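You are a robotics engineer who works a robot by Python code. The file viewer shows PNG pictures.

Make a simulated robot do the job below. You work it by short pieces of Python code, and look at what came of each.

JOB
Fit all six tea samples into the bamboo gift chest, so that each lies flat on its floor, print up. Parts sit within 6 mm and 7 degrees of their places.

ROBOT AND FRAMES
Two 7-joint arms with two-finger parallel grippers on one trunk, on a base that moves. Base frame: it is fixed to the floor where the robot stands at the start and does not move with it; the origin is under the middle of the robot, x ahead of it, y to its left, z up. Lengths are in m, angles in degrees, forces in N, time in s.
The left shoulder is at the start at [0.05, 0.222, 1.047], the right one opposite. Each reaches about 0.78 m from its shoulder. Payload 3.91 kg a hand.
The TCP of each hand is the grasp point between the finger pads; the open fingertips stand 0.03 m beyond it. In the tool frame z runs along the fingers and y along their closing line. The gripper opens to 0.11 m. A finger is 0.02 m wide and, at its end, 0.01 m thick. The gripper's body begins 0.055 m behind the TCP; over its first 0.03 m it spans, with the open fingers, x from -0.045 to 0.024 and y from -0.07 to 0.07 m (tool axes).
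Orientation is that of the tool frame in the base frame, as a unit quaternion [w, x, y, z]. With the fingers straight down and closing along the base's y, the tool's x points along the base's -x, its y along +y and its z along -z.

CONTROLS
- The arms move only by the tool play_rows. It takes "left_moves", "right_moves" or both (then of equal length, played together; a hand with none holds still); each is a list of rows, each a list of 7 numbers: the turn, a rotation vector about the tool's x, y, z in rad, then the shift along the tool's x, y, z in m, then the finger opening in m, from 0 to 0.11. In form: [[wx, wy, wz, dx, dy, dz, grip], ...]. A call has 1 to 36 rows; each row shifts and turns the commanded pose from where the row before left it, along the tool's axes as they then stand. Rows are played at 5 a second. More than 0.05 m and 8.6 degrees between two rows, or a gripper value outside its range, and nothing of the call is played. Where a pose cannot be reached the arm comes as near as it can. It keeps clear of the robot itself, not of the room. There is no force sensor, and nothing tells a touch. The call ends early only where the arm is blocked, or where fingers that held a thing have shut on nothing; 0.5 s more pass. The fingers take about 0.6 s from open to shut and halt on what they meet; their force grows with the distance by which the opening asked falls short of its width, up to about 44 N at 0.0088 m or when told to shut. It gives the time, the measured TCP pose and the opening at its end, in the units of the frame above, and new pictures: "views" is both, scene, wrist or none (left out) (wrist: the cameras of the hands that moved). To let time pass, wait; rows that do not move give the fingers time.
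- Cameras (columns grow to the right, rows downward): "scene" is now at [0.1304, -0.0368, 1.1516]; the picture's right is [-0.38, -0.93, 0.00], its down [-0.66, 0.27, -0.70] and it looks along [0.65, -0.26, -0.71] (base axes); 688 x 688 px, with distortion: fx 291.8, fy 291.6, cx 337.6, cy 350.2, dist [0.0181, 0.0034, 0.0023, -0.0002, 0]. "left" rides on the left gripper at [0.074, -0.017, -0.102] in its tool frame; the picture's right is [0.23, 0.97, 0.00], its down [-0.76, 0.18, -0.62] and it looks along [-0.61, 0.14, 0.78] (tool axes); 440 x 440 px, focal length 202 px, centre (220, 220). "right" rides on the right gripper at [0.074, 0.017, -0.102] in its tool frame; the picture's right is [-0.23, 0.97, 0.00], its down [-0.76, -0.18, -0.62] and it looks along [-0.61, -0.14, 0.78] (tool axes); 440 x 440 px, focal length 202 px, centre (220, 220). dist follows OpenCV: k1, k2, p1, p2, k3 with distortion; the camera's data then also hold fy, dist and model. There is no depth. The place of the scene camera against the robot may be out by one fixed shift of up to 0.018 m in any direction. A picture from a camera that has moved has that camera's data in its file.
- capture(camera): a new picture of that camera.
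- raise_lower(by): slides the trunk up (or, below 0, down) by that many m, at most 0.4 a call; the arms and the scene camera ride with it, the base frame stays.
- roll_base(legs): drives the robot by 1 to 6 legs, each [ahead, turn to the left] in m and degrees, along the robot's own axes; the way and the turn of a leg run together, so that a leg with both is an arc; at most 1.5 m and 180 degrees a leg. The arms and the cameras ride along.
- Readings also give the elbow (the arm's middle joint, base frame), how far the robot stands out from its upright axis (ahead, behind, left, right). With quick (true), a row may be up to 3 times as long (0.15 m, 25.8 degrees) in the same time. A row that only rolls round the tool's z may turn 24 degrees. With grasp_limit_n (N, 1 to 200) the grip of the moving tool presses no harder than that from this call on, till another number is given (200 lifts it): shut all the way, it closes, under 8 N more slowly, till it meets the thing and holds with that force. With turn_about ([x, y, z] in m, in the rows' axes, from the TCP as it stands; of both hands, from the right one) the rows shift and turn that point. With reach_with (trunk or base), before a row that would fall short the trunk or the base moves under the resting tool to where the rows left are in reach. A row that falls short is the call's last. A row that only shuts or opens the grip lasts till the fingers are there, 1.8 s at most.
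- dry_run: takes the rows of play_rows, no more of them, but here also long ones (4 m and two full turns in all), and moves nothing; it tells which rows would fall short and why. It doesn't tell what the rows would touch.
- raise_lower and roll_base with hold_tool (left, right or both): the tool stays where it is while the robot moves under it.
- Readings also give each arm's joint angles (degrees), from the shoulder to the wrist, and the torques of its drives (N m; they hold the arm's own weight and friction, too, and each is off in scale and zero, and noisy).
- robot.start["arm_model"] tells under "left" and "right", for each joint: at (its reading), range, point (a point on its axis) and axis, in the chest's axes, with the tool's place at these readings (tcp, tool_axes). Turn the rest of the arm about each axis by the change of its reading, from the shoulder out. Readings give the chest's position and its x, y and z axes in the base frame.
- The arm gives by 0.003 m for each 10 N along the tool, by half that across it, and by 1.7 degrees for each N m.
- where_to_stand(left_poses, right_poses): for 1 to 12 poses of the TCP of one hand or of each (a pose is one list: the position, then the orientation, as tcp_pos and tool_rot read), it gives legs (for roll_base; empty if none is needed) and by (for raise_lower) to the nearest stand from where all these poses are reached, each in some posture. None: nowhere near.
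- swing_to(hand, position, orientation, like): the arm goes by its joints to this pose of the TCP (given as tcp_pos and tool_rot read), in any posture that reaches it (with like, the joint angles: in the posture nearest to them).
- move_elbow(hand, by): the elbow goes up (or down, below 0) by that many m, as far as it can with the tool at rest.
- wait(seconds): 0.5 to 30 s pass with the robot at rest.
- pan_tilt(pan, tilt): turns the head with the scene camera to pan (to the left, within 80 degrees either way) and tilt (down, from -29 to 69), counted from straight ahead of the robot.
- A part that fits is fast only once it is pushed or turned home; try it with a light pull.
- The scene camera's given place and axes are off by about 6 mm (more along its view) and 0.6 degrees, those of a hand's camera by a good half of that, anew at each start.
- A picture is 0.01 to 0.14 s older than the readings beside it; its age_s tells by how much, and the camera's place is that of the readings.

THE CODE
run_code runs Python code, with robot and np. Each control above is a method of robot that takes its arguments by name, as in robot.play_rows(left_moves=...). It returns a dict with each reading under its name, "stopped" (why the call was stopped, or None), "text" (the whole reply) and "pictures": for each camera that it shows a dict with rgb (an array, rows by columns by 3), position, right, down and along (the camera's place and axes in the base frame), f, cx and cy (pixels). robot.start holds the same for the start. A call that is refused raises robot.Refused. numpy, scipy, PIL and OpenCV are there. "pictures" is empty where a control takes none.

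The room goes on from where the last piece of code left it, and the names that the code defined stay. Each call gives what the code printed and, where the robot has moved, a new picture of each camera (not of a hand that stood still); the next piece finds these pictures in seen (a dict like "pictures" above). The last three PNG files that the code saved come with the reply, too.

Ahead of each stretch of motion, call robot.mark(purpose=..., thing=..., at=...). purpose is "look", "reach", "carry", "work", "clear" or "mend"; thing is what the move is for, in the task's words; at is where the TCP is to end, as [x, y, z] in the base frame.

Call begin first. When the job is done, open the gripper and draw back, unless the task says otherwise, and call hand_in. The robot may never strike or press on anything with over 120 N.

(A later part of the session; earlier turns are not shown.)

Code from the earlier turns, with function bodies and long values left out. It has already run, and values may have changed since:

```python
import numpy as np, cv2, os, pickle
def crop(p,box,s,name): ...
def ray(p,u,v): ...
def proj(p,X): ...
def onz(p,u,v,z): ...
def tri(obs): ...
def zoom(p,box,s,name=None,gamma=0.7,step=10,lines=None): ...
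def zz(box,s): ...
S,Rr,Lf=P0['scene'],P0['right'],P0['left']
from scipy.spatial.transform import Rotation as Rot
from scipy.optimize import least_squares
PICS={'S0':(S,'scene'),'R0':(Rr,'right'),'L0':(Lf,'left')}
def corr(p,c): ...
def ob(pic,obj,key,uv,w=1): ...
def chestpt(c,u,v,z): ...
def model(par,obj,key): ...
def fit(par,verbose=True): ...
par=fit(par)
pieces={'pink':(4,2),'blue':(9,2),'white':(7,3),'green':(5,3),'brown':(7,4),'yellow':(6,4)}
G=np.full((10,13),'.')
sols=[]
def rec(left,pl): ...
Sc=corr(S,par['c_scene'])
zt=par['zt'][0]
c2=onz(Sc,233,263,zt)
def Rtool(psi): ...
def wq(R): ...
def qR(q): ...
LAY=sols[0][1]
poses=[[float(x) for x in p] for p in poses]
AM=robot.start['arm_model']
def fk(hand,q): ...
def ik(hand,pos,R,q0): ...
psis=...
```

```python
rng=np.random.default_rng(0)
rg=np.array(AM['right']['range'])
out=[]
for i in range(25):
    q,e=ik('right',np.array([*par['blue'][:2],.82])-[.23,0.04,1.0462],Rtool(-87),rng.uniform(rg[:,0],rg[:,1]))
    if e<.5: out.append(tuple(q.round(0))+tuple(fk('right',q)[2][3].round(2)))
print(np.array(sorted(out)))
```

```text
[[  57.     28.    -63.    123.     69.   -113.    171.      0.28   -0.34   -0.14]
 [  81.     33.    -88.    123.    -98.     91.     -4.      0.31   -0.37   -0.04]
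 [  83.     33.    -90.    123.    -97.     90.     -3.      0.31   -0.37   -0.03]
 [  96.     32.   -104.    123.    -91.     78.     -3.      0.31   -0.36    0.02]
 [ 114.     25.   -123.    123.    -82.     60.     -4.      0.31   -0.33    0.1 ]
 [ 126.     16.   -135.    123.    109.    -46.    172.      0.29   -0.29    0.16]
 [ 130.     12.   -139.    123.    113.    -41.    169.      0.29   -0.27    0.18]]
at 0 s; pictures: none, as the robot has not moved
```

```python
def allposes():
    L=[]
    for n,(a,b) in psis.items():
        u,v,du,dv=LAY[n]
        L+=[(n,np.r_[par[n][:2],.80],a),(n,chestpt(par['chest'],(u+du/2)*.0148,(v+dv/2)*.0148,.815),b)]
    return L
for s,hd in ((.25,0),(.23,8),(.22,14)):
    h=np.radians(hd);c=np.array([s*np.sinc(h/np.pi),s*(1-np.cos(h))/h if hd else 0,0])
    Rz=Rot.from_euler('z',-hd,degrees=True)
    ps=[[float(x) for x in [*Rz.apply(p-c)]+wq(Rtool(a-hd))] for n,p,a in allposes()]
    print(s,hd,c.round(3),robot.where_to_stand(right_poses=ps)['text'].replace('\n',' '))
    for n,p,a in allposes():
        q,e=ik('right',Rz.apply(p-c)-[0,0,1.0462],Rtool(a-hd),np.array([83,33,-90,123,-97,90,-130-a]));print('  ',n,a,q.round(0),round(e,2),fk('right',q)[2][3].round(2))
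```

```text
0.25 0 [0.25 0.   0.  ] legs: [[0.0, 63.4], [0.1677, 0.0], [0.0, -63.4]] by: 0.1
   blue -87 [ 84.  24. -96. 121. -99.  86.   4.] 0.0 [ 0.33 -0.33 -0.03]
   blue -135.5 [ 80.  92. -91. 143. -99.  83.   7.] 0.0 [ 0.06 -0.52 -0.  ]
   yellow -198 [ 84.  -3. -94.  83. -96.  86. 104.] 0.0 [ 0.34 -0.19 -0.03]
   yellow -135.5 [ 81.  87. -91. 133. -97.  83.   2.] 0.0 [ 0.09 -0.52 -0.01]
   brown -157 [ 83.  52. -91.  88. -94.  84.  13.] 0.0 [ 0.25 -0.44 -0.02]
   brown -225.5 [ 79. 115. -92. 139. -96.  78.  70.] 0.0 [-0.06 -0.5   0.02]
   white -99 [ 84.  27. -93.  96. -96.  85. -11.] 0.0 [ 0.32 -0.34 -0.03]
   white -135.5 [ 80. 103. -91. 123. -94.  80. -25.] 0.0 [ 0.   -0.52  0.01]
   pink -271 [  37.   45.  -51.  144. -114.  115.  172.] 6.35 [ 0.19 -0.42 -0.17]
   pink -225.5 [ 81.  91. -90. 122. -95.  83.  77.] 0.0 [ 0.06 -0.52 -0.  ]
   green -293 [ 83.  20. -89.  68. -96.  86. 161.] 0.0 [ 0.33 -0.31 -0.04]
   green -225.5 [ 80. 102. -91. 135. -96.  81.  79.] 0.0 [ 0.01 -0.52  0.01]
0.23 8 [0.229 0.016 0.   ] legs: [] by: 0.1
   blue -87 [  83.   38.  -95.  126. -100.   86.    4.] 0.0 [ 0.3  -0.39 -0.03]
   blue -135.5 [ 79. 107. -92. 143. -98.  80.   0.] 0.0 [-0.02 -0.51  0.01]
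   yellow -198 [ 84.  10. -94.  90. -96.  85. 107.] 0.0 [ 0.34 -0.25 -0.03]
   yellow -135.5 [ 80. 100. -91. 132. -96.  81.  -4.] 0.0 [ 0.02 -0.52  0.01]
   brown -157 [ 82.  64. -90.  89. -93.  83.  10.] 0.0 [ 0.2  -0.48 -0.02]
   brown -225.5 [ 78. 127. -94. 136. -95.  76.  63.] 0.0 [-0.11 -0.47  0.03]
   white -99 [ 84.  40. -93. 101. -96.  84. -11.] 0.0 [ 0.29 -0.4  -0.03]
   white -135.5 [ 80. 114. -92. 120. -92.  79. -31.] 0.0 [-0.05 -0.5   0.02]
   pink -271 [  22.   53.  -33.  144. -112.  115.  166.] 16.96 [ 0.14 -0.45 -0.17]
   pink -225.5 [ 81. 103. -91. 121. -93.  80.  72.] 0.0 [ 0.   -0.52  0.01]
   green -293 [ 83.  33. -88.  74. -95.  86. 162.] 0.0 [ 0.31 -0.37 -0.03]
   green -225.5 [ 79. 115. -92. 133. -95.  78.  73.] 0.0 [-0.05 -0.5   0.02]
0.22 14 [0.218 0.027 0.   ] legs: [] by: 0.1
   blue -87 [  82.   48.  -94.  130. -101.   86.    4.] 0.0 [ 0.26 -0.43 -0.03]
   blue -135.5 [ 78. 118. -93. 142. -97.  78.  -6.] 0.0 [-0.07 -0.49  0.02]
   yellow -198 [ 84.  20. -93.  96. -96.  85. 109.] 0.0 [ 0.34 -0.3  -0.03]
   yellow -135.5 [ 80. 111. -92. 132. -95.  79.  -9.] 0.0 [-0.03 -0.51  0.01]
   brown -157 [ 81.  74. -90.  91. -93.  82.   8.] 0.0 [ 0.15 -0.5  -0.02]
   brown -225.5 [ 76. 136. -95. 133. -93.  72.  57.] 0.0 [-0.14 -0.44  0.05]
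   white -99 [ 83.  50. -92. 105. -96.  84. -11.] 0.0 [ 0.25 -0.44 -0.02]
   white -135.5 [ 81. 123. -94. 118. -91.  77. -35.] 0.0 [-0.09 -0.48  0.02]
   pink -271 [   5.   56.  -13.  144. -111.  115.  161.] 25.83 [ 0.08 -0.47 -0.17]
   pink -225.5 [ 81. 112. -92. 120. -92.  79.  67.] 0.0 [-0.04 -0.51  0.01]
   green -293 [ 82.  44. -88.  79. -95.  85. 162.] 0.0 [ 0.28 -0.41 -0.03]
   green -225.5 [ 79. 124. -94. 132. -94.  77.  67.] 0.0 [-0.1  -0.48  0.03]
at 0 s; pictures: scene
```

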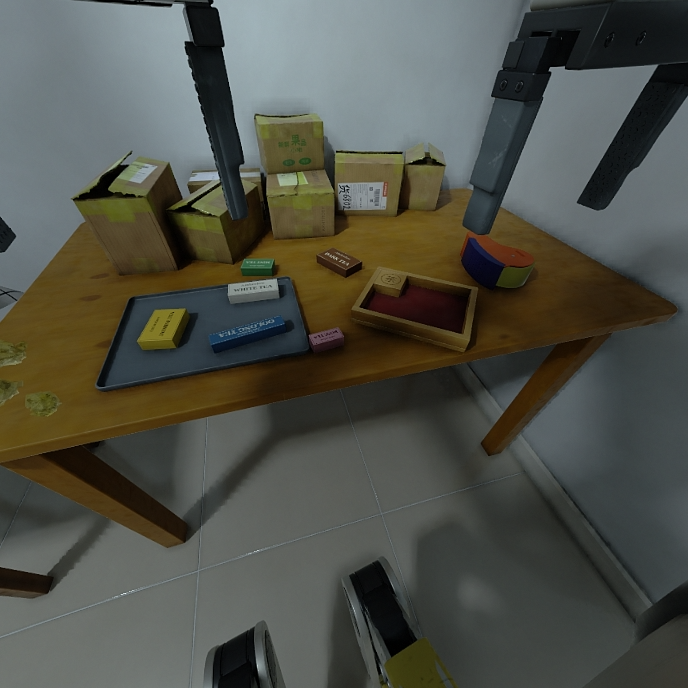

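```python
def rows_for(p0,R0,way,maxd=.04,maxa=8.0):
    # way: list of (pos,R,grip[,nrows]); straight segments
    rows=[];p,R=np.array(p0,float),R0
    for w in way:
        p1,R1,g=np.array(w[0],float),w[1],w[2]
        rv=(R.inv()*R1).as_rotvec()
        n=max(1,int(np.ceil(max(np.linalg.norm(p1-p)/maxd,np.degrees(np.linalg.norm(rv))/maxa))),w[3] if len(w)>3 else 1)
        ps,Rs=p.copy(),R
        for i in range(1,n+1):
            pn=ps+(p1-ps)*i/n;Rn=Rs*Rot.from_rotvec(rv*i/n)
            rows.append([float(x) for x in [*(rv/n),*R.inv().apply(pn-p),g]]);p,R=pn,Rn
    return rows
st=robot.start
for s in (.19,):
    c=np.array([s,0,0])
    for n,p,a in allposes():
        q,e=ik('right',p-c-[0,0,1.0462],Rtool(a),np.array([83,33,-90,123,-97,90,-130-a]));print('  ',n,a,q.round(0),round(e,2),fk('right',q)[2][3].round(2))
        if n in('green','yellow','pink'):
            r=rows_for(st['right_tcp_pos'],qR(st['right_tool_rot']),[(p-c,Rtool(a),.1)],.1,20)
            print(robot.dry_run(right_moves=r)['text'])
for tgt,ps in (([.27,.33,1.0],60),([.30,.33,1.0],0),([.25,.40,1.03],30)):
    r=rows_for(st['left_tcp_pos'],qR(st['left_tool_rot']),[(tgt,Rtool(ps),.11)])
    print(len(r),robot.dry_run(left_moves=r)['text'])
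```

```text
blue -87 [ 84.  24. -95. 109. -97.  85.  -7.] 0.0 [ 0.33 -0.32 -0.03]
   blue -135.5 [ 82.  82. -91. 131. -97.  84.   5.] 0.0 [ 0.11 -0.51 -0.01]
   yellow -198 [ 84.  -6. -93.  67. -95.  86.  92.] 0.0 [ 0.34 -0.17 -0.03]
right hand would fall short: row 4, 5, 6, 7, 8, 9 (row 4: joint 1, 7 at its end (1 is at the shoulder); short by 0.004 m and 2.0 degrees; another posture of the arm reaches the last pose; with reach_with the robot looks for a place from which the rows are in reach)
   yellow -135.5 [ 83.  77. -91. 120. -95.  84.  -1.] 0.0 [ 0.14 -0.51 -0.01]
every row is in reach
   brown -157 [ 84.  41. -90.  67. -93.  84.   3.] 0.0 [ 0.29 -0.4  -0.03]
   brown -225.5 [ 80. 102. -91. 129. -95.  81.  73.] 0.0 [ 0.01 -0.52  0.01]
   white -99 [ 84.  21. -92.  79. -94.  85. -22.] 0.0 [ 0.33 -0.31 -0.03]
   white -135.5 [ 81.  92. -90. 112. -93.  82. -24.] 0.0 [ 0.06 -0.52 -0.  ]
   pink -271 [  70.   53.  -81.  134. -104.   93.  171.] 0.0 [ 0.24 -0.45 -0.07]
right hand would fall short: row 4, 5 (row 4: joint 1, 7 at its end (1 is at the shoulder); short by 0.005 m and 2.0 degrees; another posture of the arm reaches the last pose; with reach_with the robot looks for a place from which the rows are in reach)
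   pink -225.5 [ 83.  80. -90. 110. -94.  84.  75.] 0.0 [ 0.12 -0.51 -0.01]
right hand would fall short: row 3, 4, 5, 6, 7 (row 3: joint 7 at its end (1 is at the shoulder); short by 0.033 m and 15.0 degrees; another posture of the arm reaches the last pose; with reach_with the robot looks for a place from which the rows are in reach)
   green -293 [ 84.   7. -90.  39. -93.  85. 145.] 0.0 [ 0.35 -0.24 -0.03]
right hand would fall short: row 4, 5 (row 4: joint 1, 2, 7 at its end (1 is at the shoulder); short by 0.076 m and 12.0 degrees; another posture of the arm reaches the last pose; with reach_with the robot looks for a place from which the rows are in reach)
   green -225.5 [ 81.  90. -90. 124. -95.  83.  79.] 0.0 [ 0.07 -0.52 -0.  ]
right hand would fall short: row 3, 4, 5, 6, 7 (row 3: joint 7 at its end (1 is at the shoulder); short by 0.03 m and 15.0 degrees; another posture of the arm reaches the last pose; with reach_with the robot looks for a place from which the rows are in reach)
9 every row is in reach
9 every row is in reach
11 left hand would fall short: row 10, 11 (row 10: joint 1, 6 at its end (1 is at the shoulder); short by 0.022 m and 2.0 degrees; another posture of the arm reaches the last pose; with reach_with the robot looks for a place from which the rows are in reach)
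at 0 s; pictures: scene
```

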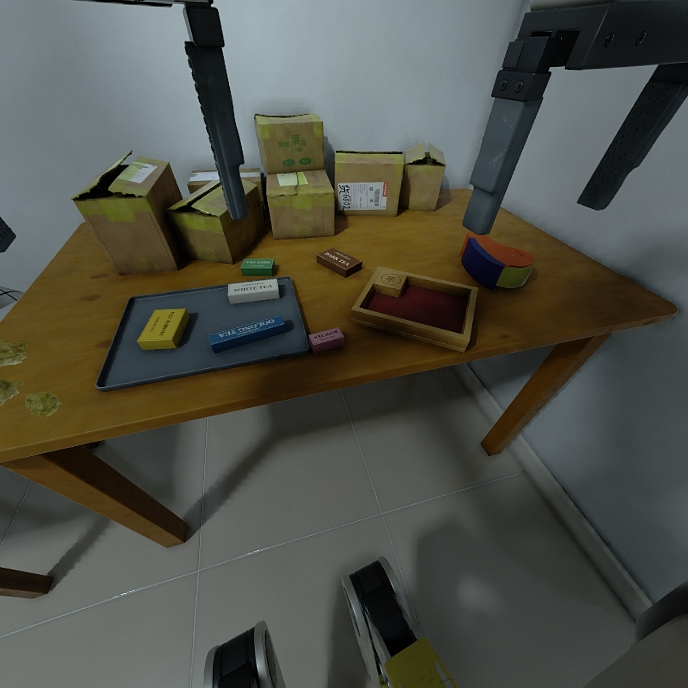

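```python
robot.mark(purpose="reach",thing="the table with the tea samples",at=[0.507,-0.273,1.068])
st=robot.roll_base(legs=[[0.21,0]]);print(st['text'])
```

```text
t: 1.9
left_tcp_pos: [0.5445, 0.0119, 1.088]
left_tool_rot: [0.0, -0.001, 1.0, 0.0]
left_grip_width: 0.1104
left_joint angles: [110.4, 13.3, -68.2, 94.4, -66.2, 113.3, -90.0]
left_joint torques: [10.76, 0.98, 3.78, -1.32, -0.19, 0.03, 0.05]
left_elbow: [0.5265, 0.2703, 1.1561]
right_tcp_pos: [0.5015, -0.272, 1.0681]
right_tool_rot: [0.0, 0.0, 1.0, -0.001]
right_grip_width: 0.1101
right_joint angles: [-6.3, 123.6, 37.3, 119.5, -46.7, 95.1, -135.1]
right_joint torques: [6.04, 5.72, 3.84, -3.72, -0.01, -0.03, -0.09]
right_elbow: [0.2883, -0.4646, 1.2161]
trunk travel left (down, up): [-0.289, 0.194]
robot x, y, heading: [0.2007, 0.0018, 0.1]
stands out: [0.396, 0.293, 0.335, 0.537]
chest position: [0.204, -0.0003, 1.0456]
chest axes: [[1.0, 0.0019, -0.0002], [-0.0019, 1.0, 0.0], [0.0002, 0.0, 1.0]]
head pan, tilt: [-22.2, 45.6]
at 2 s; pictures: scene, right, left
```

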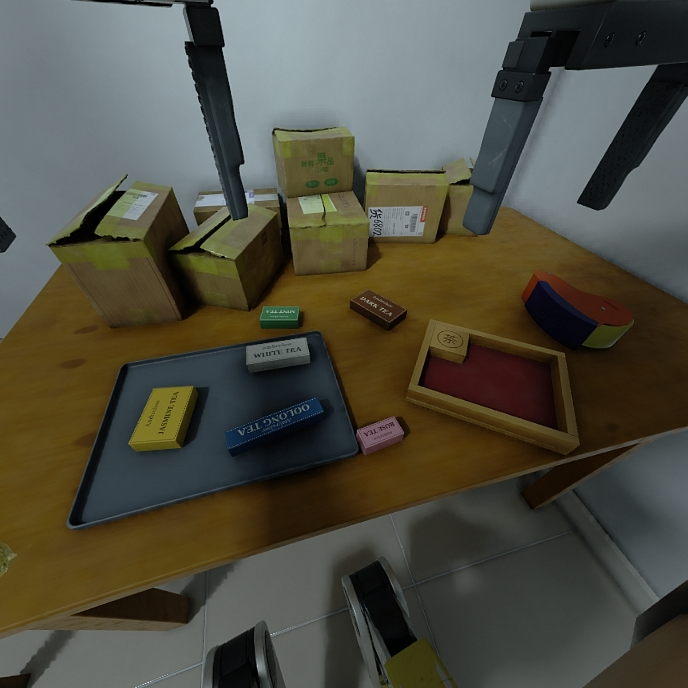

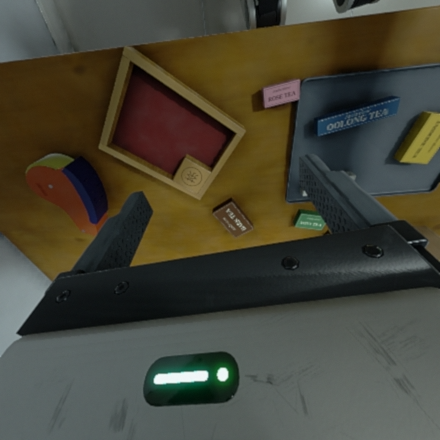

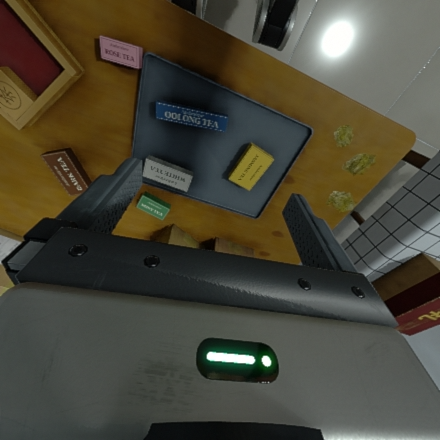

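```python
P1=dict(seen)
PICS.update({'S1':(P1['scene'],'scene'),'R1':(P1['right'],'right'),'L1':(P1['left'],'left')})
BOX=list(pieces)
def edges_of(obj,par,cam):
    if obj=='chest':
        E=[('NL','NR'),('NR','FR'),('FR','BF'),('BF','B'),('B','BL'),('BL','NL')]
        out=list(E)
        for a,b in E:
            pa,pb=model(par,obj,a),model(par,obj,b);d=pb-pa;nrm=np.array([-d[1],d[0],0]);nrm/=np.linalg.norm(nrm)
            v=cam['position']-(pa+pb)/2
            if nrm@v/v[2]>.2: out.append((a+'f',b+'f'))
        return out+[('oNL','oNR'),('oNR','oFR'),('oFR','oFL'),('oFL','oNL')]
    cs=[(-1,-1),(1,-1),(1,1),(-1,1)];out=[]
    for i in range(4):
        a,b=cs[i],cs[(i+1)%4];out.append((a+(1,),b+(1,)))
        pa,pb=model(par,obj,a+(0,)),model(par,obj,b+(0,));d=pb-pa;nrm=np.array([d[1],-d[0],0]);nrm/=np.linalg.norm(nrm)
        v=cam['position']-(pa+pb)/2
        if nrm@v/v[2]>0: out+=[(a+(0,),b+(0,)),(a+(0,),a+(1,)),(b+(0,),b+(1,))]
    return out
def cam_of(pic,q=None):
    q=q or par;p,c=PICS[pic];return corr(p,q['c_'+c]+q.get('d_'+pic,0))
def overlay(pic,box,s,name,objs=None,gamma=.7,extra=[]):
    cam=cam_of(pic);L=list(extra)
    for o in (['chest']+BOX if objs is None else objs):
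        for a,b in edges_of(o,par,cam):
            pa,pb=model(par,o,a),model(par,o,b)
            if min((pa-cam['position'])@cam['along'],(pb-cam['position'])@cam['along'])>.02: L.append((np.linspace(pa,pb,5),'cyan'))
    return zoom(cam,box,s,name,lines=L,step=20,gamma=gamma)
overlay('S1',(110,270,590,470),3,'a.png');overlay('R1',(80,30,440,250),4,'b.png');overlay('L1',(0,0,300,230),4,'c.png')
```

```text
at 2 s; pictures: a.png, b.png, c.png
```

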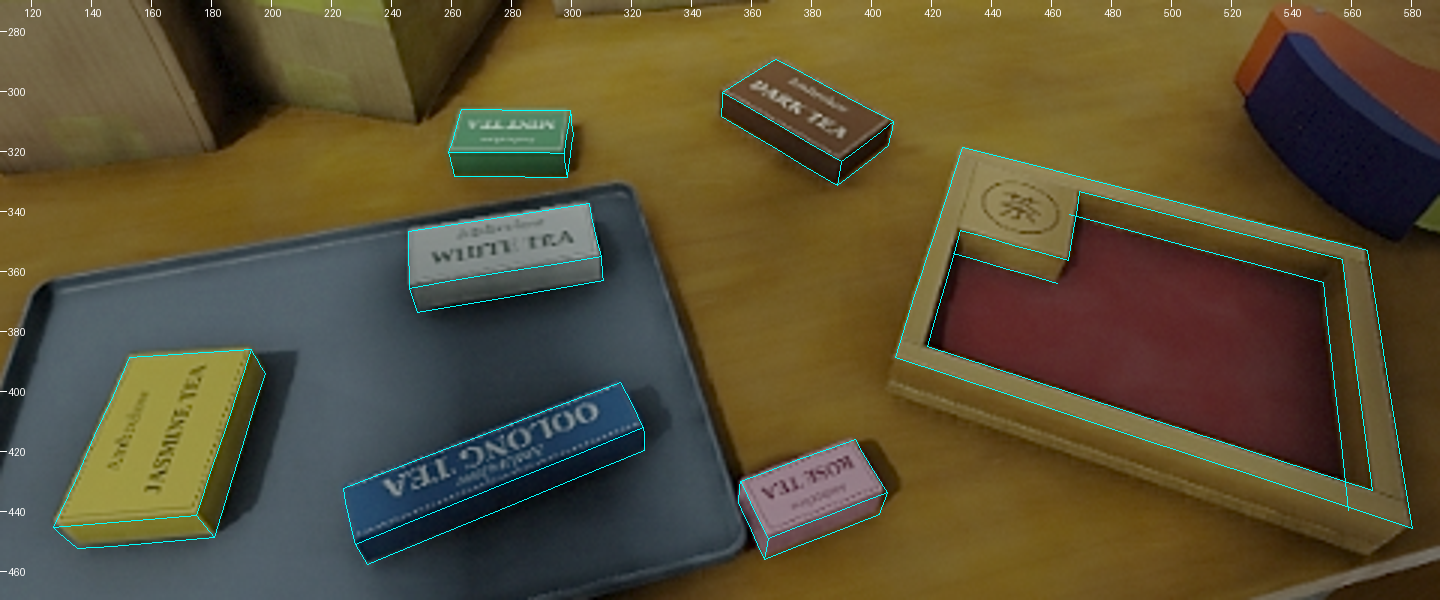

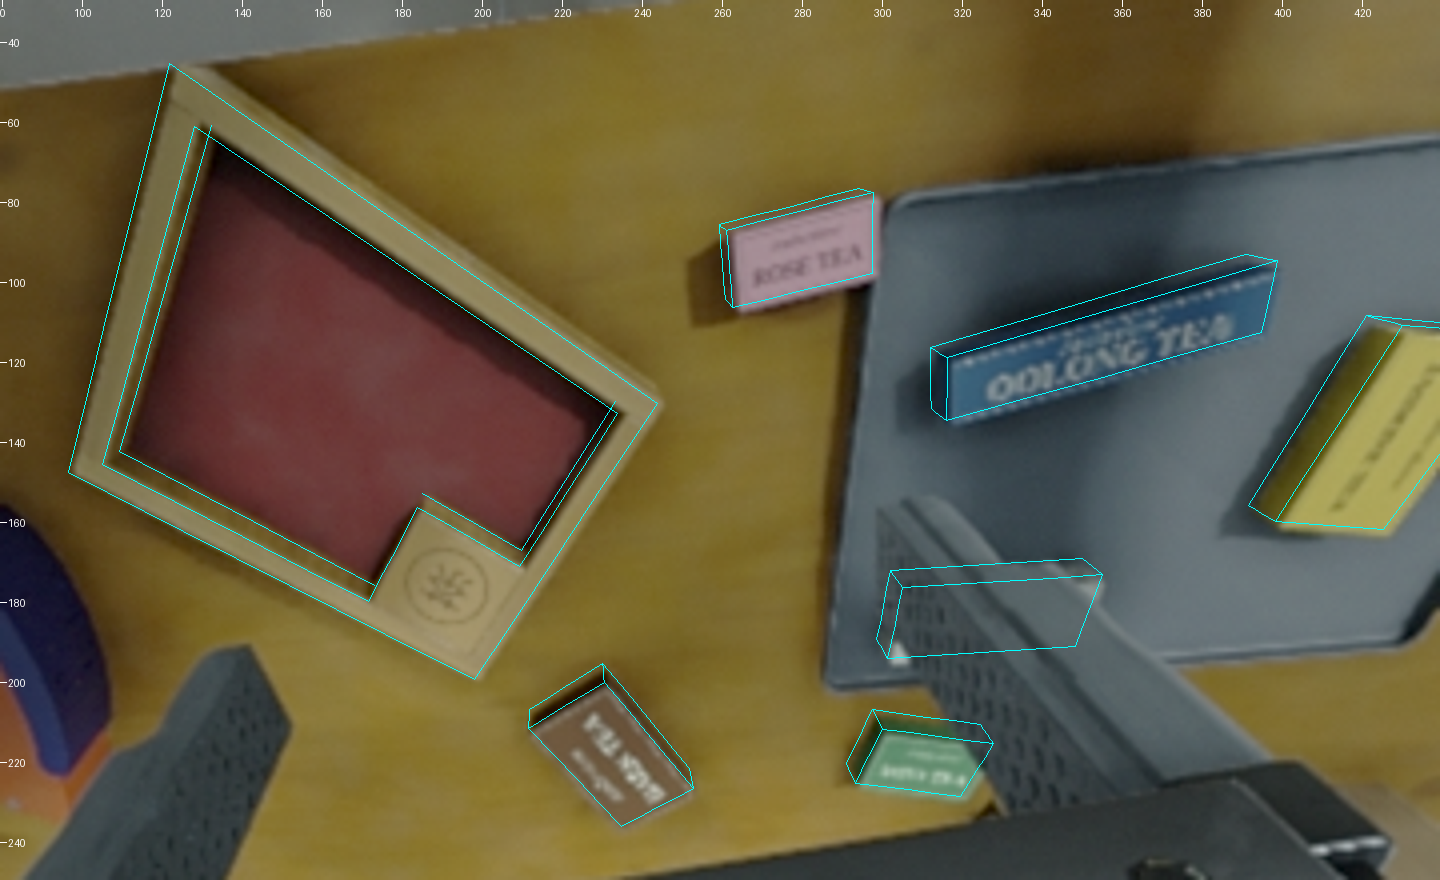

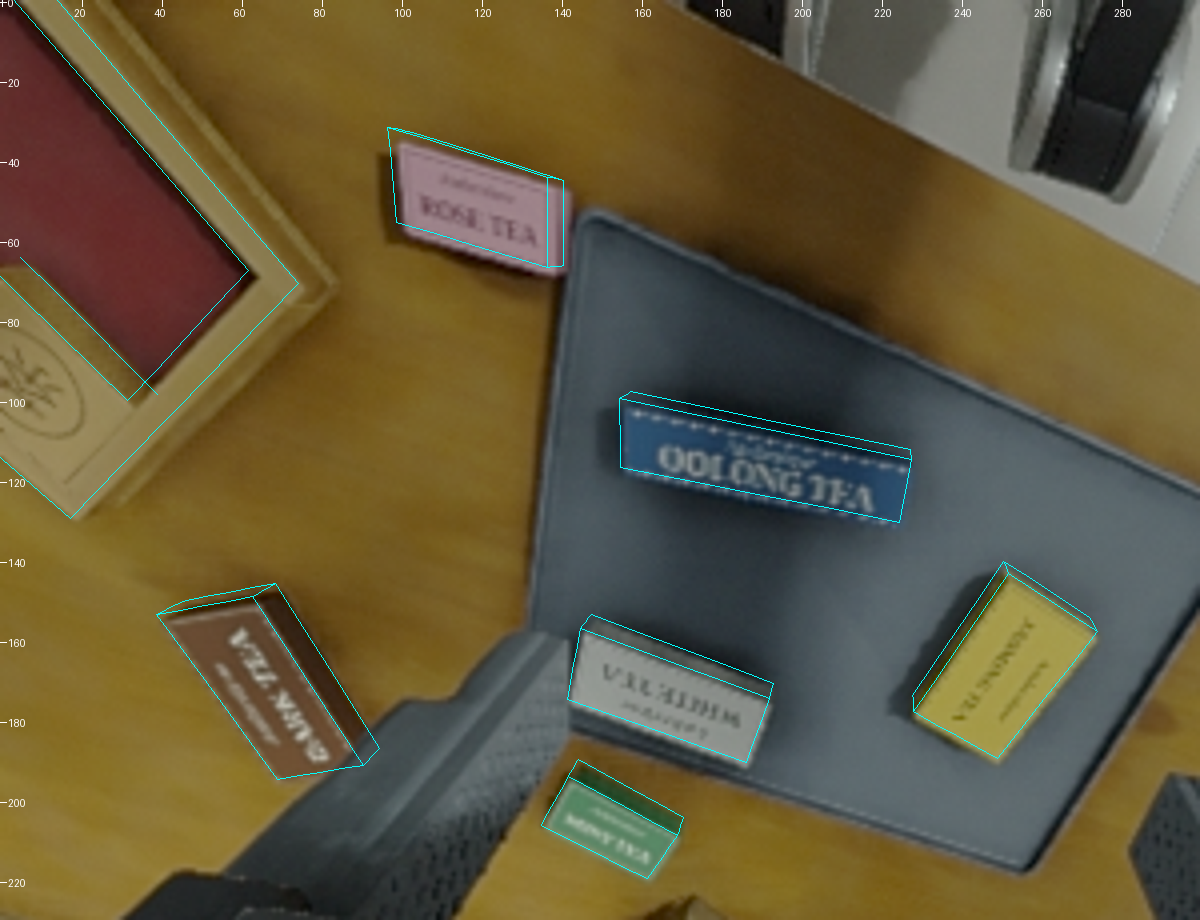

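```python
from scipy.ndimage import map_coordinates,gaussian_filter
STATE={'R0':robot.start,'L0':robot.start,'S0':robot.start,'R1':st,'L1':st,'S1':st}
PRES={k:['chest']+BOX for k in PICS}   # objects present in each picture
_model0=model
def base(o): return o.split('@')[0]
def model(par,obj,key):
    if '@' not in obj: return _model0(par,obj,key)
    n=base(obj);b=par[n];p=par[obj];loc=np.array([key[0]*b[3]/2,key[1]*b[4]/2,key[2]*par['h'][0]])
    if obj.split('@')[1].startswith('in'):   # u,v,angle in chest
        c,s=np.cos(p[2]),np.sin(p[2])
        return chestpt(par['chest'],p[0]+c*loc[0]-s*loc[1],p[1]+s*loc[0]+c*loc[1],par['chest'][9]+loc[2])
def solids(pic):
    Sd=[]
    def addbox(o,ex,ey,ez): 
        M=np.c_[ex,ey,ez];Sd.append((o,np.linalg.inv(M)))
    for o in PRES[pic]:
        if o=='chest':
            c=par['chest'];L,W,bu,bv,t,zr,zf=c[3:]
            for u0,u1,v0,v1 in [(-t,L+t,-t,0),(-t,L+t,W,W+t),(-t,0,0,W),(L,L+t,0,W),(0,bu,W-bv,W)]:
                p=chestpt(c,u0,v0,zf);addbox(p,chestpt(c,u1,v0,zf)-p,chestpt(c,u0,v1,zf)-p,[0,0,zr-zf])
        else:
            p=model(par,o,(-1,-1,0));addbox(p,model(par,o,(1,-1,0))-p,model(par,o,(-1,1,0))-p,model(par,o,(-1,-1,1))-p)
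    s=STATE[pic]
    for h in('left','right'):
        T=np.array(s[h+'_tcp_pos']);R=qR(s[h+'_tool_rot']).as_matrix();g=s[h+'_grip_width']/2
        bl=[]
        for sg in(1,-1): bl+=[(-.013,.013,sg*(g-.002),sg*(g+.014),0,.033),(-.017,.017,sg*(g-.002),sg*(g+.024),-.055,.004)]
        bl.append((-.047,.027,-.073,.073,-.085,-.053))
        if PICS[pic][1]!=h: bl.append((-.055,.10,-.07,.07,-.25,-.08))
        if h=='right' and pic in HELD: bl.append(HELD[pic])
        for x0,x1,y0,y1,z0,z1 in bl: addbox(T+R@[x0,y0,z0],R[:,0]*(x1-x0),R[:,1]*(y1-y0),R[:,2]*(z1-z0))
    return Sd
HELD={}
def visible(X,C,Sd):
    d=C-X;n=np.linalg.norm(d)
    for o,Mi in Sd:
        a=Mi@(X-o);b=Mi@d+1e-12;t0=-a/b;t1=(1-a)/b
        lo=max(np.minimum(t0,t1).max(),0);hi=min(np.maximum(t0,t1).min(),1)
        if (hi-lo)*n>.0004: return False
    return True
def lin(p): return (p['rgb']/255.)**1.0
def edge_pt(img,uv,tn,nr,rad,minstr=.012,half=1.5):
    s=np.arange(-rad-1,rad+1.01,.125);t=np.arange(-half,half+.01,.5)
    pts=uv+s[:,None,None]*nr+t[None,:,None]*tn
    pr=np.stack([map_coordinates(img[...,c],[pts[...,1],pts[...,0]],order=1).mean(1) for c in range(3)],1)
    g=np.linalg.norm(gaussian_filter(pr,(3,0),order=(1,0),mode='nearest'),axis=1)*8
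    ok=np.r_[False,(g[1:-1]>g[:-2])&(g[1:-1]>=g[2:]),False]&(abs(s)<=rad)&(g>minstr)
    if not ok.any(): return None
    i=np.argmax(np.where(ok,g*np.exp(-.5*(s/(rad*.8))**2),0));return uv+s[i]*nr
EDG={}
def detect(pic,rad=2.5,objs=None):
    cam=cam_of(pic);img=lin(cam);Sd=solids(pic);out=[];N=img.shape[0]
    for o in objs or PRES[pic]:
        Es=edges_of(o,par,cam)
        for a,b in Es:
            if o!='chest':
                if a[2]!=b[2] and Es.count((a,b))>1: continue
            pa,pb=model(par,o,a),model(par,o,b)
            if min((pa-cam['position'])@cam['along'],(pb-cam['position'])@cam['along'])<.02: continue
            e=proj(cam,[pa,pb]);ln=np.linalg.norm(e[1]-e[0])
            if ln<7: continue
            tn=(e[1]-e[0])/ln;nr=np.array([-tn[1],tn[0]]);pts=[]
            w=1.
            if o!='chest' and a[2]==b[2]==1 and (a[:2]+(0,),b[:2]+(0,)) in Es: w=.3
            for f in np.linspace(max(.06,3/ln),1-max(.06,3/ln),int(np.clip(ln/4,2,24))):
                X=pa+f*(pb-pa);uv=proj(cam,X)[0]
                if uv.min()<5 or uv.max()>N-6 or not visible(X,cam['position'],Sd): continue
                r=edge_pt(img,uv,tn,nr,rad)
                if r is not None: pts.append(r)
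            if len(pts)>=2:
                raw=PICS[pic][0];M=np.c_[raw['right'],raw['down'],raw['along']]
                d=np.array([np.linalg.solve(M,ray(raw,*p)[1]) for p in pts]);d/=d[:,2:]
                out.append((o,a,b,np.array(pts),d,w*min(1,np.sqrt(4/len(pts)))))
    EDG[pic]=out
def efit(free=None,pics=None,verbose=True,showbad=False):
    global par
    pics=pics or list(EDG)
    for p in pics: par.setdefault('d_'+p,np.zeros(6))
    ks=free or list(par);sz=[len(par[k]) for k in ks]
    def un(x): q=dict(par);q.update(zip(ks,np.split(x,np.cumsum(sz)[:-1])));return q
    def rp(q,pic):
        cam=cam_of(pic,q);M=np.c_[cam['right'],cam['down'],cam['along']];r=[np.zeros(0)]
        for o,a,b,pts,d,w in EDG[pic]:
            n=np.cross((model(q,o,a)-cam['position'])@M,(model(q,o,b)-cam['position'])@M);n/=np.hypot(n[0],n[1])
            r.append(d@n*cam['f']*w/.3)
        r=np.concatenate(r);return np.sign(r)*np.sqrt(np.log1p(r*r))
    def pri(q):
        r=[q['c_scene']/np.r_[[.01]*3,[.008]*3],q['c_left']/np.r_[[.0025]*3,[.005]*3],q['c_right']/np.r_[[.0025]*3,[.005]*3],(q['ztray']-.003)/.002]
        r+=[q['d_'+p]/np.r_[[.0005]*3,[.0015]*3] for p in pics]
        return np.concatenate(r+[f(q) for f in EXTRA])
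    def res(x): q=un(x);return np.concatenate([rp(q,p) for p in pics]+[pri(q)])
    def jac(x):
        q=un(x);r0=[rp(q,p) for p in pics];p0=pri(q);J=[];i=0
        for k,n in zip(ks,sz):
            for j in range(n):
                y=x.copy();y[i]+=1e-6;i+=1;q=un(y)
                def dep(p):
                    if k.startswith('d_'): return k=='d_'+p
                    if k.startswith('c_'): return k=='c_'+PICS[p][1]
                    if '@' in k: return k in PRES[p]
                    return True
                J.append(np.concatenate([(rp(q,p)-r)/1e-6 if dep(p) else 0*r for p,r in zip(pics,r0)]+[(pri(q)-p0)/1e-6]))
        return np.array(J).T
    s=least_squares(res,np.concatenate([par[k] for k in ks]),jac=jac,x_scale='jac',max_nfev=12)
    par=un(s.x);sd=un(np.sqrt(np.diag(np.linalg.pinv(s.jac.T@s.jac))))
    if verbose:
        for k in ks:
            if not k.startswith('d_') or verbose==2: print(k,par[k].round(4),'+-',sd[k].round(4))
        print('rms',np.sqrt(np.mean(s.fun**2)))
EXTRA=[]
import time;t0=time.time()
for rad in (3,1.5,1.2):
    for p in PICS: detect(p,rad if p in('L1','R1') else min(rad,1.5))
    efit(verbose=2 if rad==1.2 else False)
print(time.time()-t0)
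overlay('R1',(80,30,440,250),4,'b.png');overlay('L1',(0,0,300,230),4,'c.png')
```

```text
c_scene [-0.0018  0.0096  0.0156 -0.0109  0.0072 -0.0005] +- [0.0019 0.0019 0.0018 0.0016 0.0021 0.0021]
c_right [-0.0007  0.0014  0.0024  0.0016  0.0008 -0.0019] +- [0.0019 0.0018 0.0018 0.0022 0.0021 0.0023]
c_left [ 0.0021 -0.0001 -0.003   0.0013  0.001  -0.0052] +- [0.0018 0.0019 0.0018 0.0022 0.0022 0.0023]
zt [0.7506] +- [0.0022]
ztray [0.0044] +- [0.0004]
h [0.0209] +- [0.0002]
chest [ 0.5389 -0.2502 -2.362   0.1955  0.1506  0.0594  0.0597  0.0124  0.7816  0.761 ] +- [0.002  0.002  0.0026 0.0006 0.0005 0.0003 0.0003 0.0001 0.0021 0.0022]
pink [ 0.4973 -0.1657  1.5691  0.0583  0.0284] +- [0.002  0.0019 0.0058 0.0003 0.0002]
blue [ 0.5629 -0.0379  1.6196  0.1325  0.028 ] +- [0.002  0.002  0.0035 0.0004 0.0002]
white [ 0.6945 -0.0734  1.4031  0.1035  0.0437] +- [0.0023 0.002  0.0057 0.0004 0.0004]
green [ 0.7965 -0.1031  1.1939  0.0724  0.0445] +- [0.0025 0.0021 0.0099 0.0005 0.0005]
brown [ 0.746  -0.2941  0.3984  0.1005  0.0554] +- [0.0025 0.0022 0.0061 0.0005 0.0004]
yellow [ 0.636   0.1027 -0.3086  0.0882  0.0585] +- [0.0022 0.0021 0.0043 0.0004 0.0003]
d_S0 [ 0.0001 -0.0001 -0.0001 -0.0004  0.0002  0.0001] +- [0.0005 0.0004 0.0004 0.0011 0.0011 0.0011]
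d_R0 [0.0002 0.     0.0001 0.0001 0.0012 0.0004] +- [0.0005 0.0005 0.0005 0.0012 0.0012 0.0012]
d_L0 [ 0.0002 -0.0001  0.0002 -0.0004  0.0008  0.0005] +- [0.0005 0.0005 0.0004 0.0012 0.0012 0.0011]
d_S1 [-0.0001  0.0001  0.0001  0.      0.     -0.0001] +- [0.0005 0.0004 0.0004 0.0011 0.0011 0.0011]
d_R1 [-0.0002  0.      0.     -0.     -0.0011 -0.0006] +- [0.0005 0.0005 0.0005 0.0013 0.0012 0.0012]
d_L1 [-0.0002  0.0001 -0.0003  0.0005 -0.0007 -0.001 ] +- [0.0005 0.0005 0.0004 0.0013 0.0012 0.0012]
rms 0.36710564384742933
30.876808404922485
at 2 s; pictures: b.png, c.png
```

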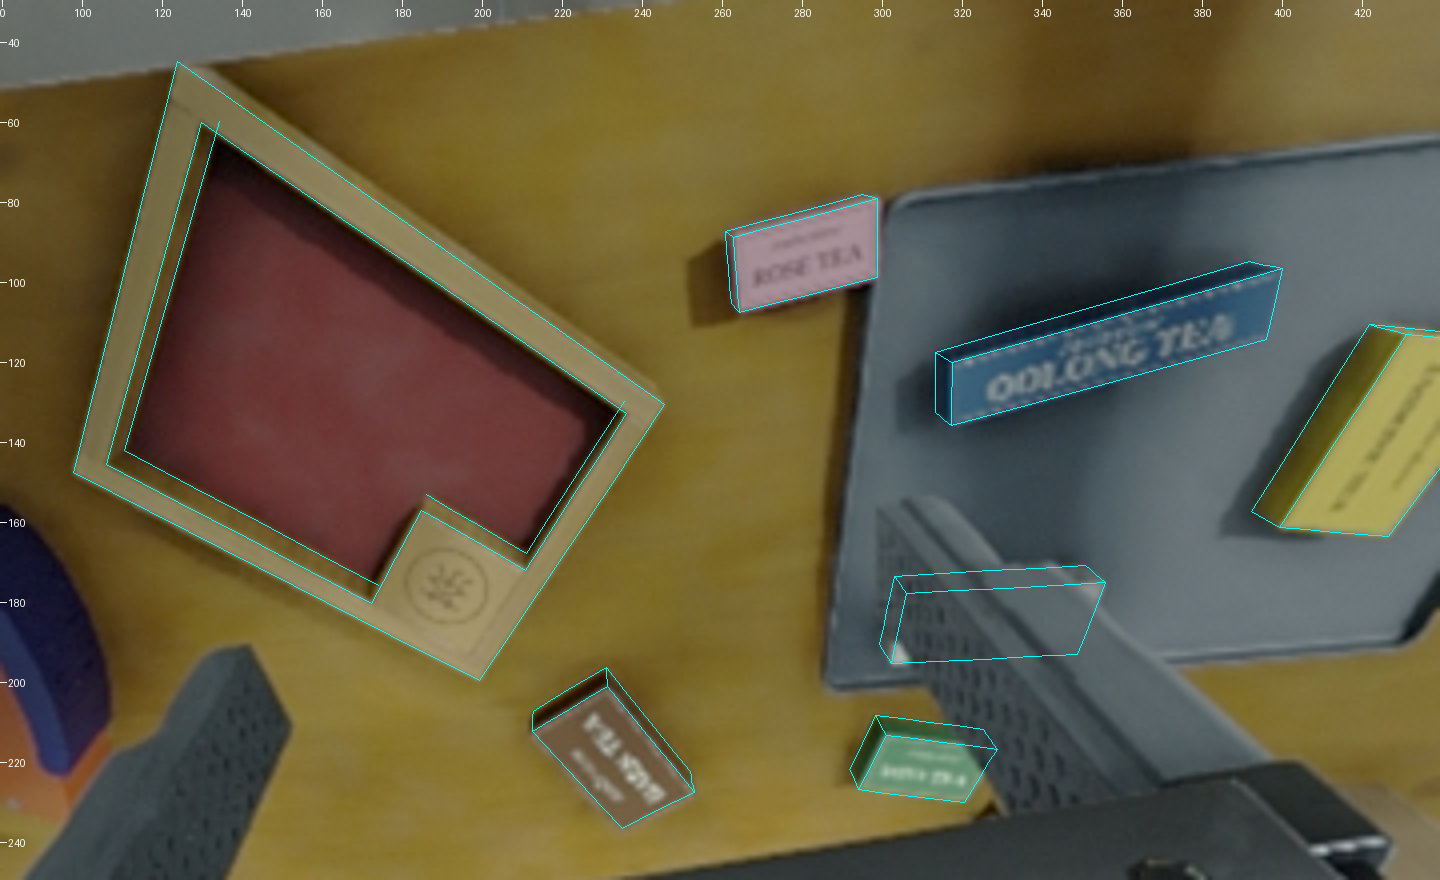

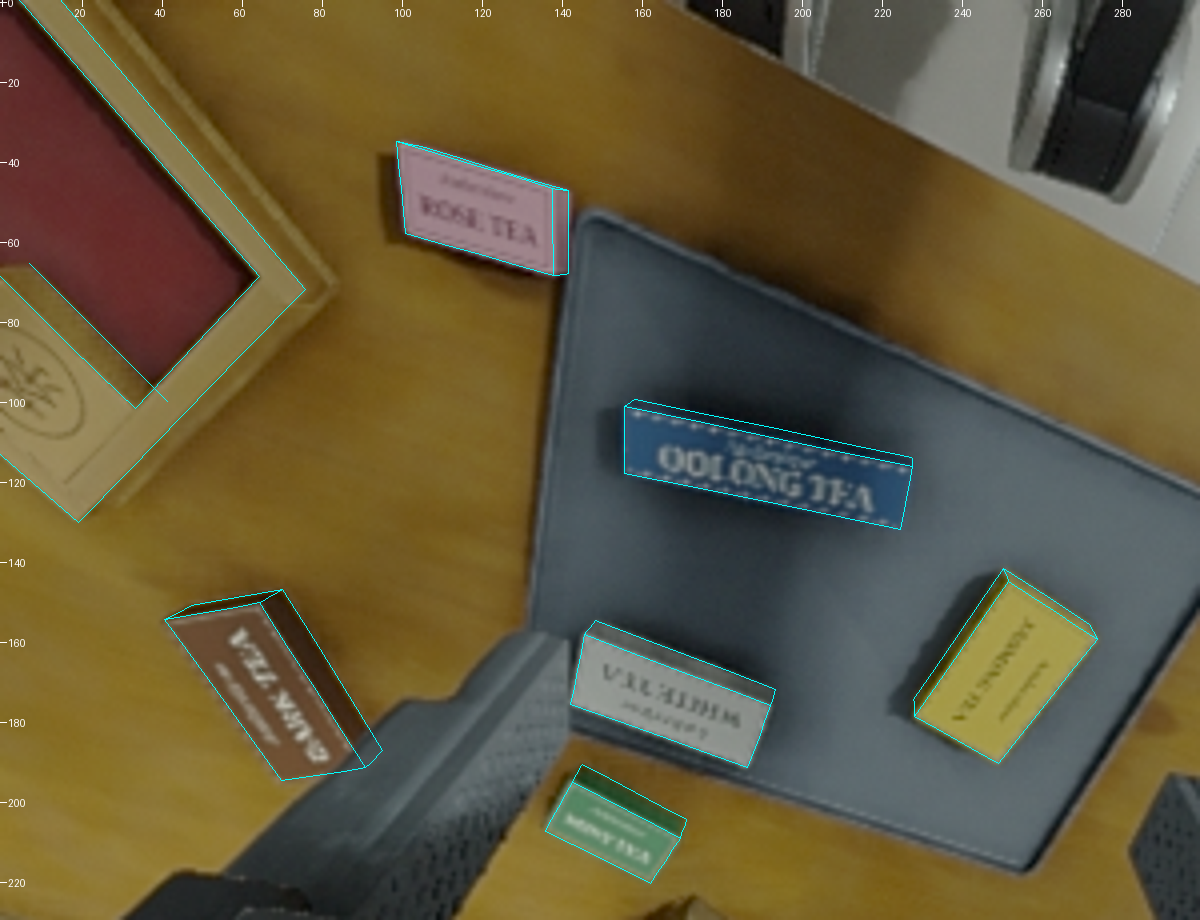

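```python
r=rows_for(st['left_tcp_pos'],qR(st['left_tool_rot']),[([.50,.36,1.0],Rtool(0),.11)],.045)
d=robot.dry_run(left_moves=r)['text'];print(d)
if 'every row' in d:
    robot.mark(purpose="clear",thing="left hand away from above the tea samples",at=[.50,.36,1.0])
    st=robot.play_rows(left_moves=r);print(st['stopped'])
    tgt=[float(par['blue'][0]),float(par['blue'][1]),.865]
    robot.mark(purpose="reach",thing="oolong tea sample",at=[tgt[0],tgt[1],.798])
    st=robot.swing_to(hand='right',position=tgt,orientation=[float(x) for x in wq(Rtool(-87.2))],like=[90,24,-93,112,-93,88,-4]);print(st['text'])
```

```text
every row is in reach
None
Traceback (most recent call last):
  File "code14", line 9, in <module>
    st=robot.swing_to(hand='right',position=tgt,orientation=[float(x) for x in wq(Rtool(-87.2))],like=[90,24,-93,112,-93,88,-4]);print(st['text'])
Refused: it found no way there; nothing moved
at 4 s; pictures: scene, left
```

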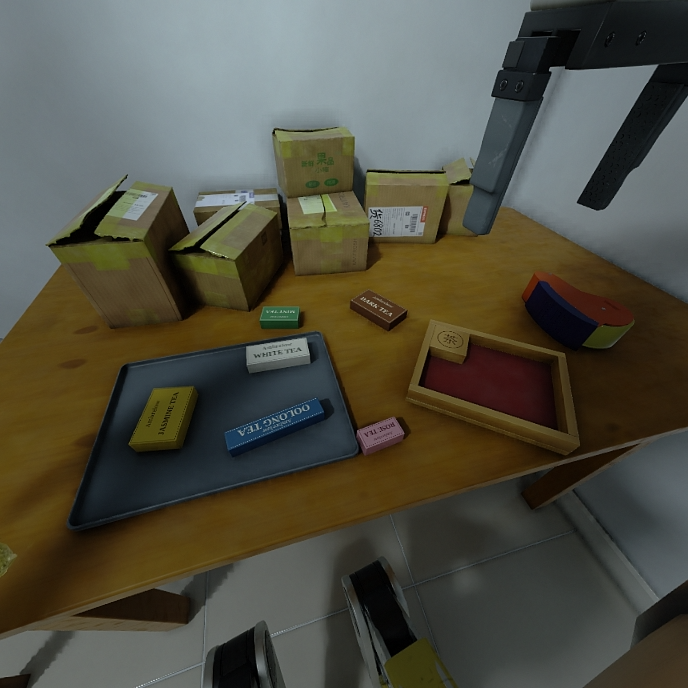

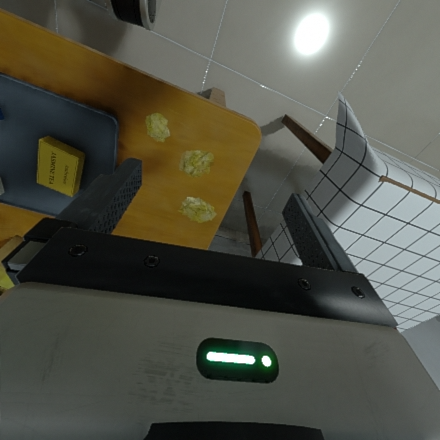

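```python
CH=np.array(st['chest position']);qa=np.array(st['right_joint angles'])
def showpath(qa,qb):
    for f in np.linspace(0,1,9):
        p,M,pts=fk('right',qa+(qb-qa)*f);print('   ',(p+CH).round(3),M[:,2].round(2),(pts[3]+CH).round(2))
qb,e=ik('right',np.array(tgt)-CH,Rtool(-87.2),np.array([90,24,-93,112,-93,88,-4.]));print(qb.round(0));showpath(qa,qb)
for z in (.865,.80):
    r=rows_for(st['right_tcp_pos'],qR(st['right_tool_rot']),[([*tgt[:2],z],Rtool(-87.2),.06)]);print(robot.dry_run(right_moves=r)['text'])
for mid,ps in (([.53,-.25,.95],-60),([.54,-.18,.95],-60),([.54,-.25,.90],-87)):
    qb,e=ik('right',np.array(mid)-CH,Rtool(ps),np.array([90,60,-93,112,-93,88,-4.]));print(mid,qb.round(0));showpath(qa,qb)
```

```text
[ 96.  24. -95. 112. -86.  85.  -5.]
    [ 0.502 -0.273  1.068] [ 0.  0. -1.] [ 0.29 -0.46  1.22]
    [ 0.509 -0.32   1.046] [ 0.06  0.17 -0.98] [ 0.26 -0.5   1.16]
    [ 0.521 -0.336  1.008] [ 0.08  0.33 -0.94] [ 0.26 -0.52  1.1 ]
    [ 0.541 -0.315  0.966] [ 0.06  0.47 -0.88] [ 0.28 -0.52  1.04]
    [ 0.562 -0.262  0.934] [-0.01  0.55 -0.84] [ 0.33 -0.51  0.99]
    [ 0.576 -0.191  0.914] [-0.1   0.54 -0.83] [ 0.39 -0.48  0.98]
    [ 0.575 -0.119  0.901] [-0.16  0.44 -0.88] [ 0.46 -0.43  0.99]
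    [ 0.566 -0.063  0.885] [-0.14  0.25 -0.96] [ 0.5  -0.38  1.02]
    [ 0.563 -0.038  0.865] [ 0.  0. -1.] [ 0.53 -0.32  1.08]
right hand would fall short: row 9, 10, 11 (row 9: joint 1, 2 at its end (1 is at the shoulder); short by 0.011 m and 3.0 degrees; another posture of the arm reaches the last pose; with reach_with the robot looks for a place from which the rows are in reach)
right hand would fall short: row 9, 10, 11 (row 9: joint 1, 2 at its end (1 is at the shoulder); short by 0.027 m and 6.0 degrees; another posture of the arm reaches the last pose; with reach_with the robot looks for a place from which the rows are in reach)
[0.53, -0.25, 0.95] [112.  68. -94. 128. -73.  98. -59.]
    [ 0.502 -0.273  1.068] [ 0.  0. -1.] [ 0.29 -0.46  1.22]
    [ 0.494 -0.316  1.058] [ 0.04  0.07 -1.  ] [ 0.25 -0.49  1.19]
    [ 0.489 -0.341  1.037] [ 0.06  0.15 -0.99] [ 0.23 -0.5   1.15]
    [ 0.489 -0.346  1.011] [ 0.06  0.23 -0.97] [ 0.23 -0.51  1.11]
    [ 0.496 -0.333  0.987] [ 0.05  0.29 -0.95] [ 0.25 -0.52  1.07]
    [ 0.507 -0.309  0.97 ] [ 0.01  0.31 -0.95] [ 0.28 -0.52  1.05]
    [ 0.516 -0.281  0.958] [-0.01  0.27 -0.96] [ 0.32 -0.51  1.05]
    [ 0.524 -0.259  0.952] [-0.02  0.16 -0.99] [ 0.35 -0.5   1.06]
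    [ 0.53 -0.25  0.95] [ 0.  0. -1.] [ 0.38 -0.49  1.1 ]
[0.54, -0.18, 0.95] [110.  53. -93. 126. -72.  94. -47.]
    [ 0.502 -0.273  1.068] [ 0.  0. -1.] [ 0.29 -0.46  1.22]
    [ 0.497 -0.315  1.056] [ 0.05  0.11 -0.99] [ 0.25 -0.49  1.18]
    [ 0.496 -0.334  1.032] [ 0.07  0.22 -0.97] [ 0.24 -0.51  1.13]
    [ 0.502 -0.328  1.005] [ 0.07  0.33 -0.94] [ 0.25 -0.52  1.08]
    [ 0.514 -0.302  0.983] [ 0.04  0.4  -0.91] [ 0.28 -0.52  1.05]
    [ 0.526 -0.264  0.969] [-0.01  0.41 -0.91] [ 0.32 -0.51  1.03]
    [ 0.533 -0.224  0.96 ] [-0.05  0.35 -0.94] [ 0.37 -0.5   1.04]
    [ 0.536 -0.193  0.954] [-0.05  0.21 -0.98] [ 0.41 -0.48  1.07]
    [ 0.54 -0.18  0.95] [ 0.  0. -1.] [ 0.44 -0.45  1.11]
[0.54, -0.25, 0.9] [102.  68. -94. 129. -82.  93. -32.]
    [ 0.502 -0.273  1.068] [ 0.  0. -1.] [ 0.29 -0.46  1.22]
    [ 0.498 -0.318  1.053] [ 0.04  0.06 -1.  ] [ 0.26 -0.49  1.19]
    [ 0.495 -0.345  1.026] [ 0.06  0.13 -0.99] [ 0.24 -0.5   1.15]
    [ 0.497 -0.351  0.995] [ 0.06  0.2  -0.98] [ 0.24 -0.51  1.11]
    [ 0.504 -0.34   0.964] [ 0.04  0.25 -0.97] [ 0.25 -0.52  1.07]
    [ 0.515 -0.315  0.939] [ 0.01  0.27 -0.96] [ 0.28 -0.52  1.05]
    [ 0.525 -0.287  0.921] [-0.01  0.24 -0.97] [ 0.31 -0.51  1.04]
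    [ 0.533 -0.262  0.908] [-0.02  0.14 -0.99] [ 0.35 -0.5   1.05]
    [ 0.54 -0.25  0.9 ] [ 0.  0. -1.] [ 0.38 -0.49  1.07]
at 4 s; pictures: scene
```

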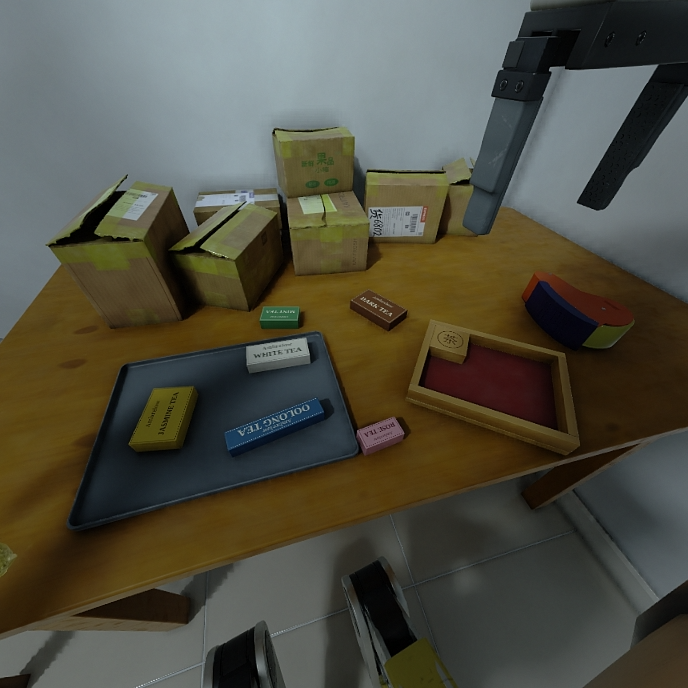

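```python
for mid,ps in (([.54,-.20,.92],-87.2),([.54,-.25,.92],-87.2),([.53,-.27,.96],-60)):
    qb,e=ik('right',np.array(mid)-CH,Rtool(ps),np.array([90,60,-93,112,-93,88,-4.]))
    try:
        st=robot.swing_to(hand='right',position=mid,orientation=[float(x) for x in wq(Rtool(ps))],like=[float(x) for x in qb]);print(st['text']);break
    except robot.Refused as ex: print(mid,ex)
```

```text
t: 8.3
left_tcp_pos: [0.5021, 0.3611, 0.9983]
left_tool_rot: [0.001, -0.002, 1.0, 0.0]
left_grip_width: 0.1104
left_joint angles: [109.1, 85.6, -78.9, 122.6, -71.4, 114.1, -138.9]
left_joint torques: [5.28, -3.06, 3.61, -1.07, -0.14, 0.04, 0.05]
left_elbow: [0.2926, 0.5206, 1.0632]
right_tcp_pos: [0.5409, -0.2016, 0.9186]
right_tool_rot: [0.0, 0.689, 0.724, 0.001]
right_grip_width: 0.1101
right_joint angles: [103.3, 58.1, -91.0, 127.8, -78.2, 93.7, -22.6]
right_joint torques: [8.98, -0.63, 5.32, -1.18, -0.01, 0.0, -0.14]
right_elbow: [0.426, -0.465, 1.0844]
trunk travel left (down, up): [-0.289, 0.194]
robot x, y, heading: [0.2052, -0.0018, 0.2]
stands out: [0.407, 0.293, 0.58, 0.523]
chest position: [0.2042, -0.0004, 1.0466]
chest axes: [[1.0, 0.0019, 0.0], [-0.0019, 1.0, 0.0001], [0.0, -0.0001, 1.0]]
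head pan, tilt: [-22.2, 45.6]
at 8 s; pictures: scene, right
```

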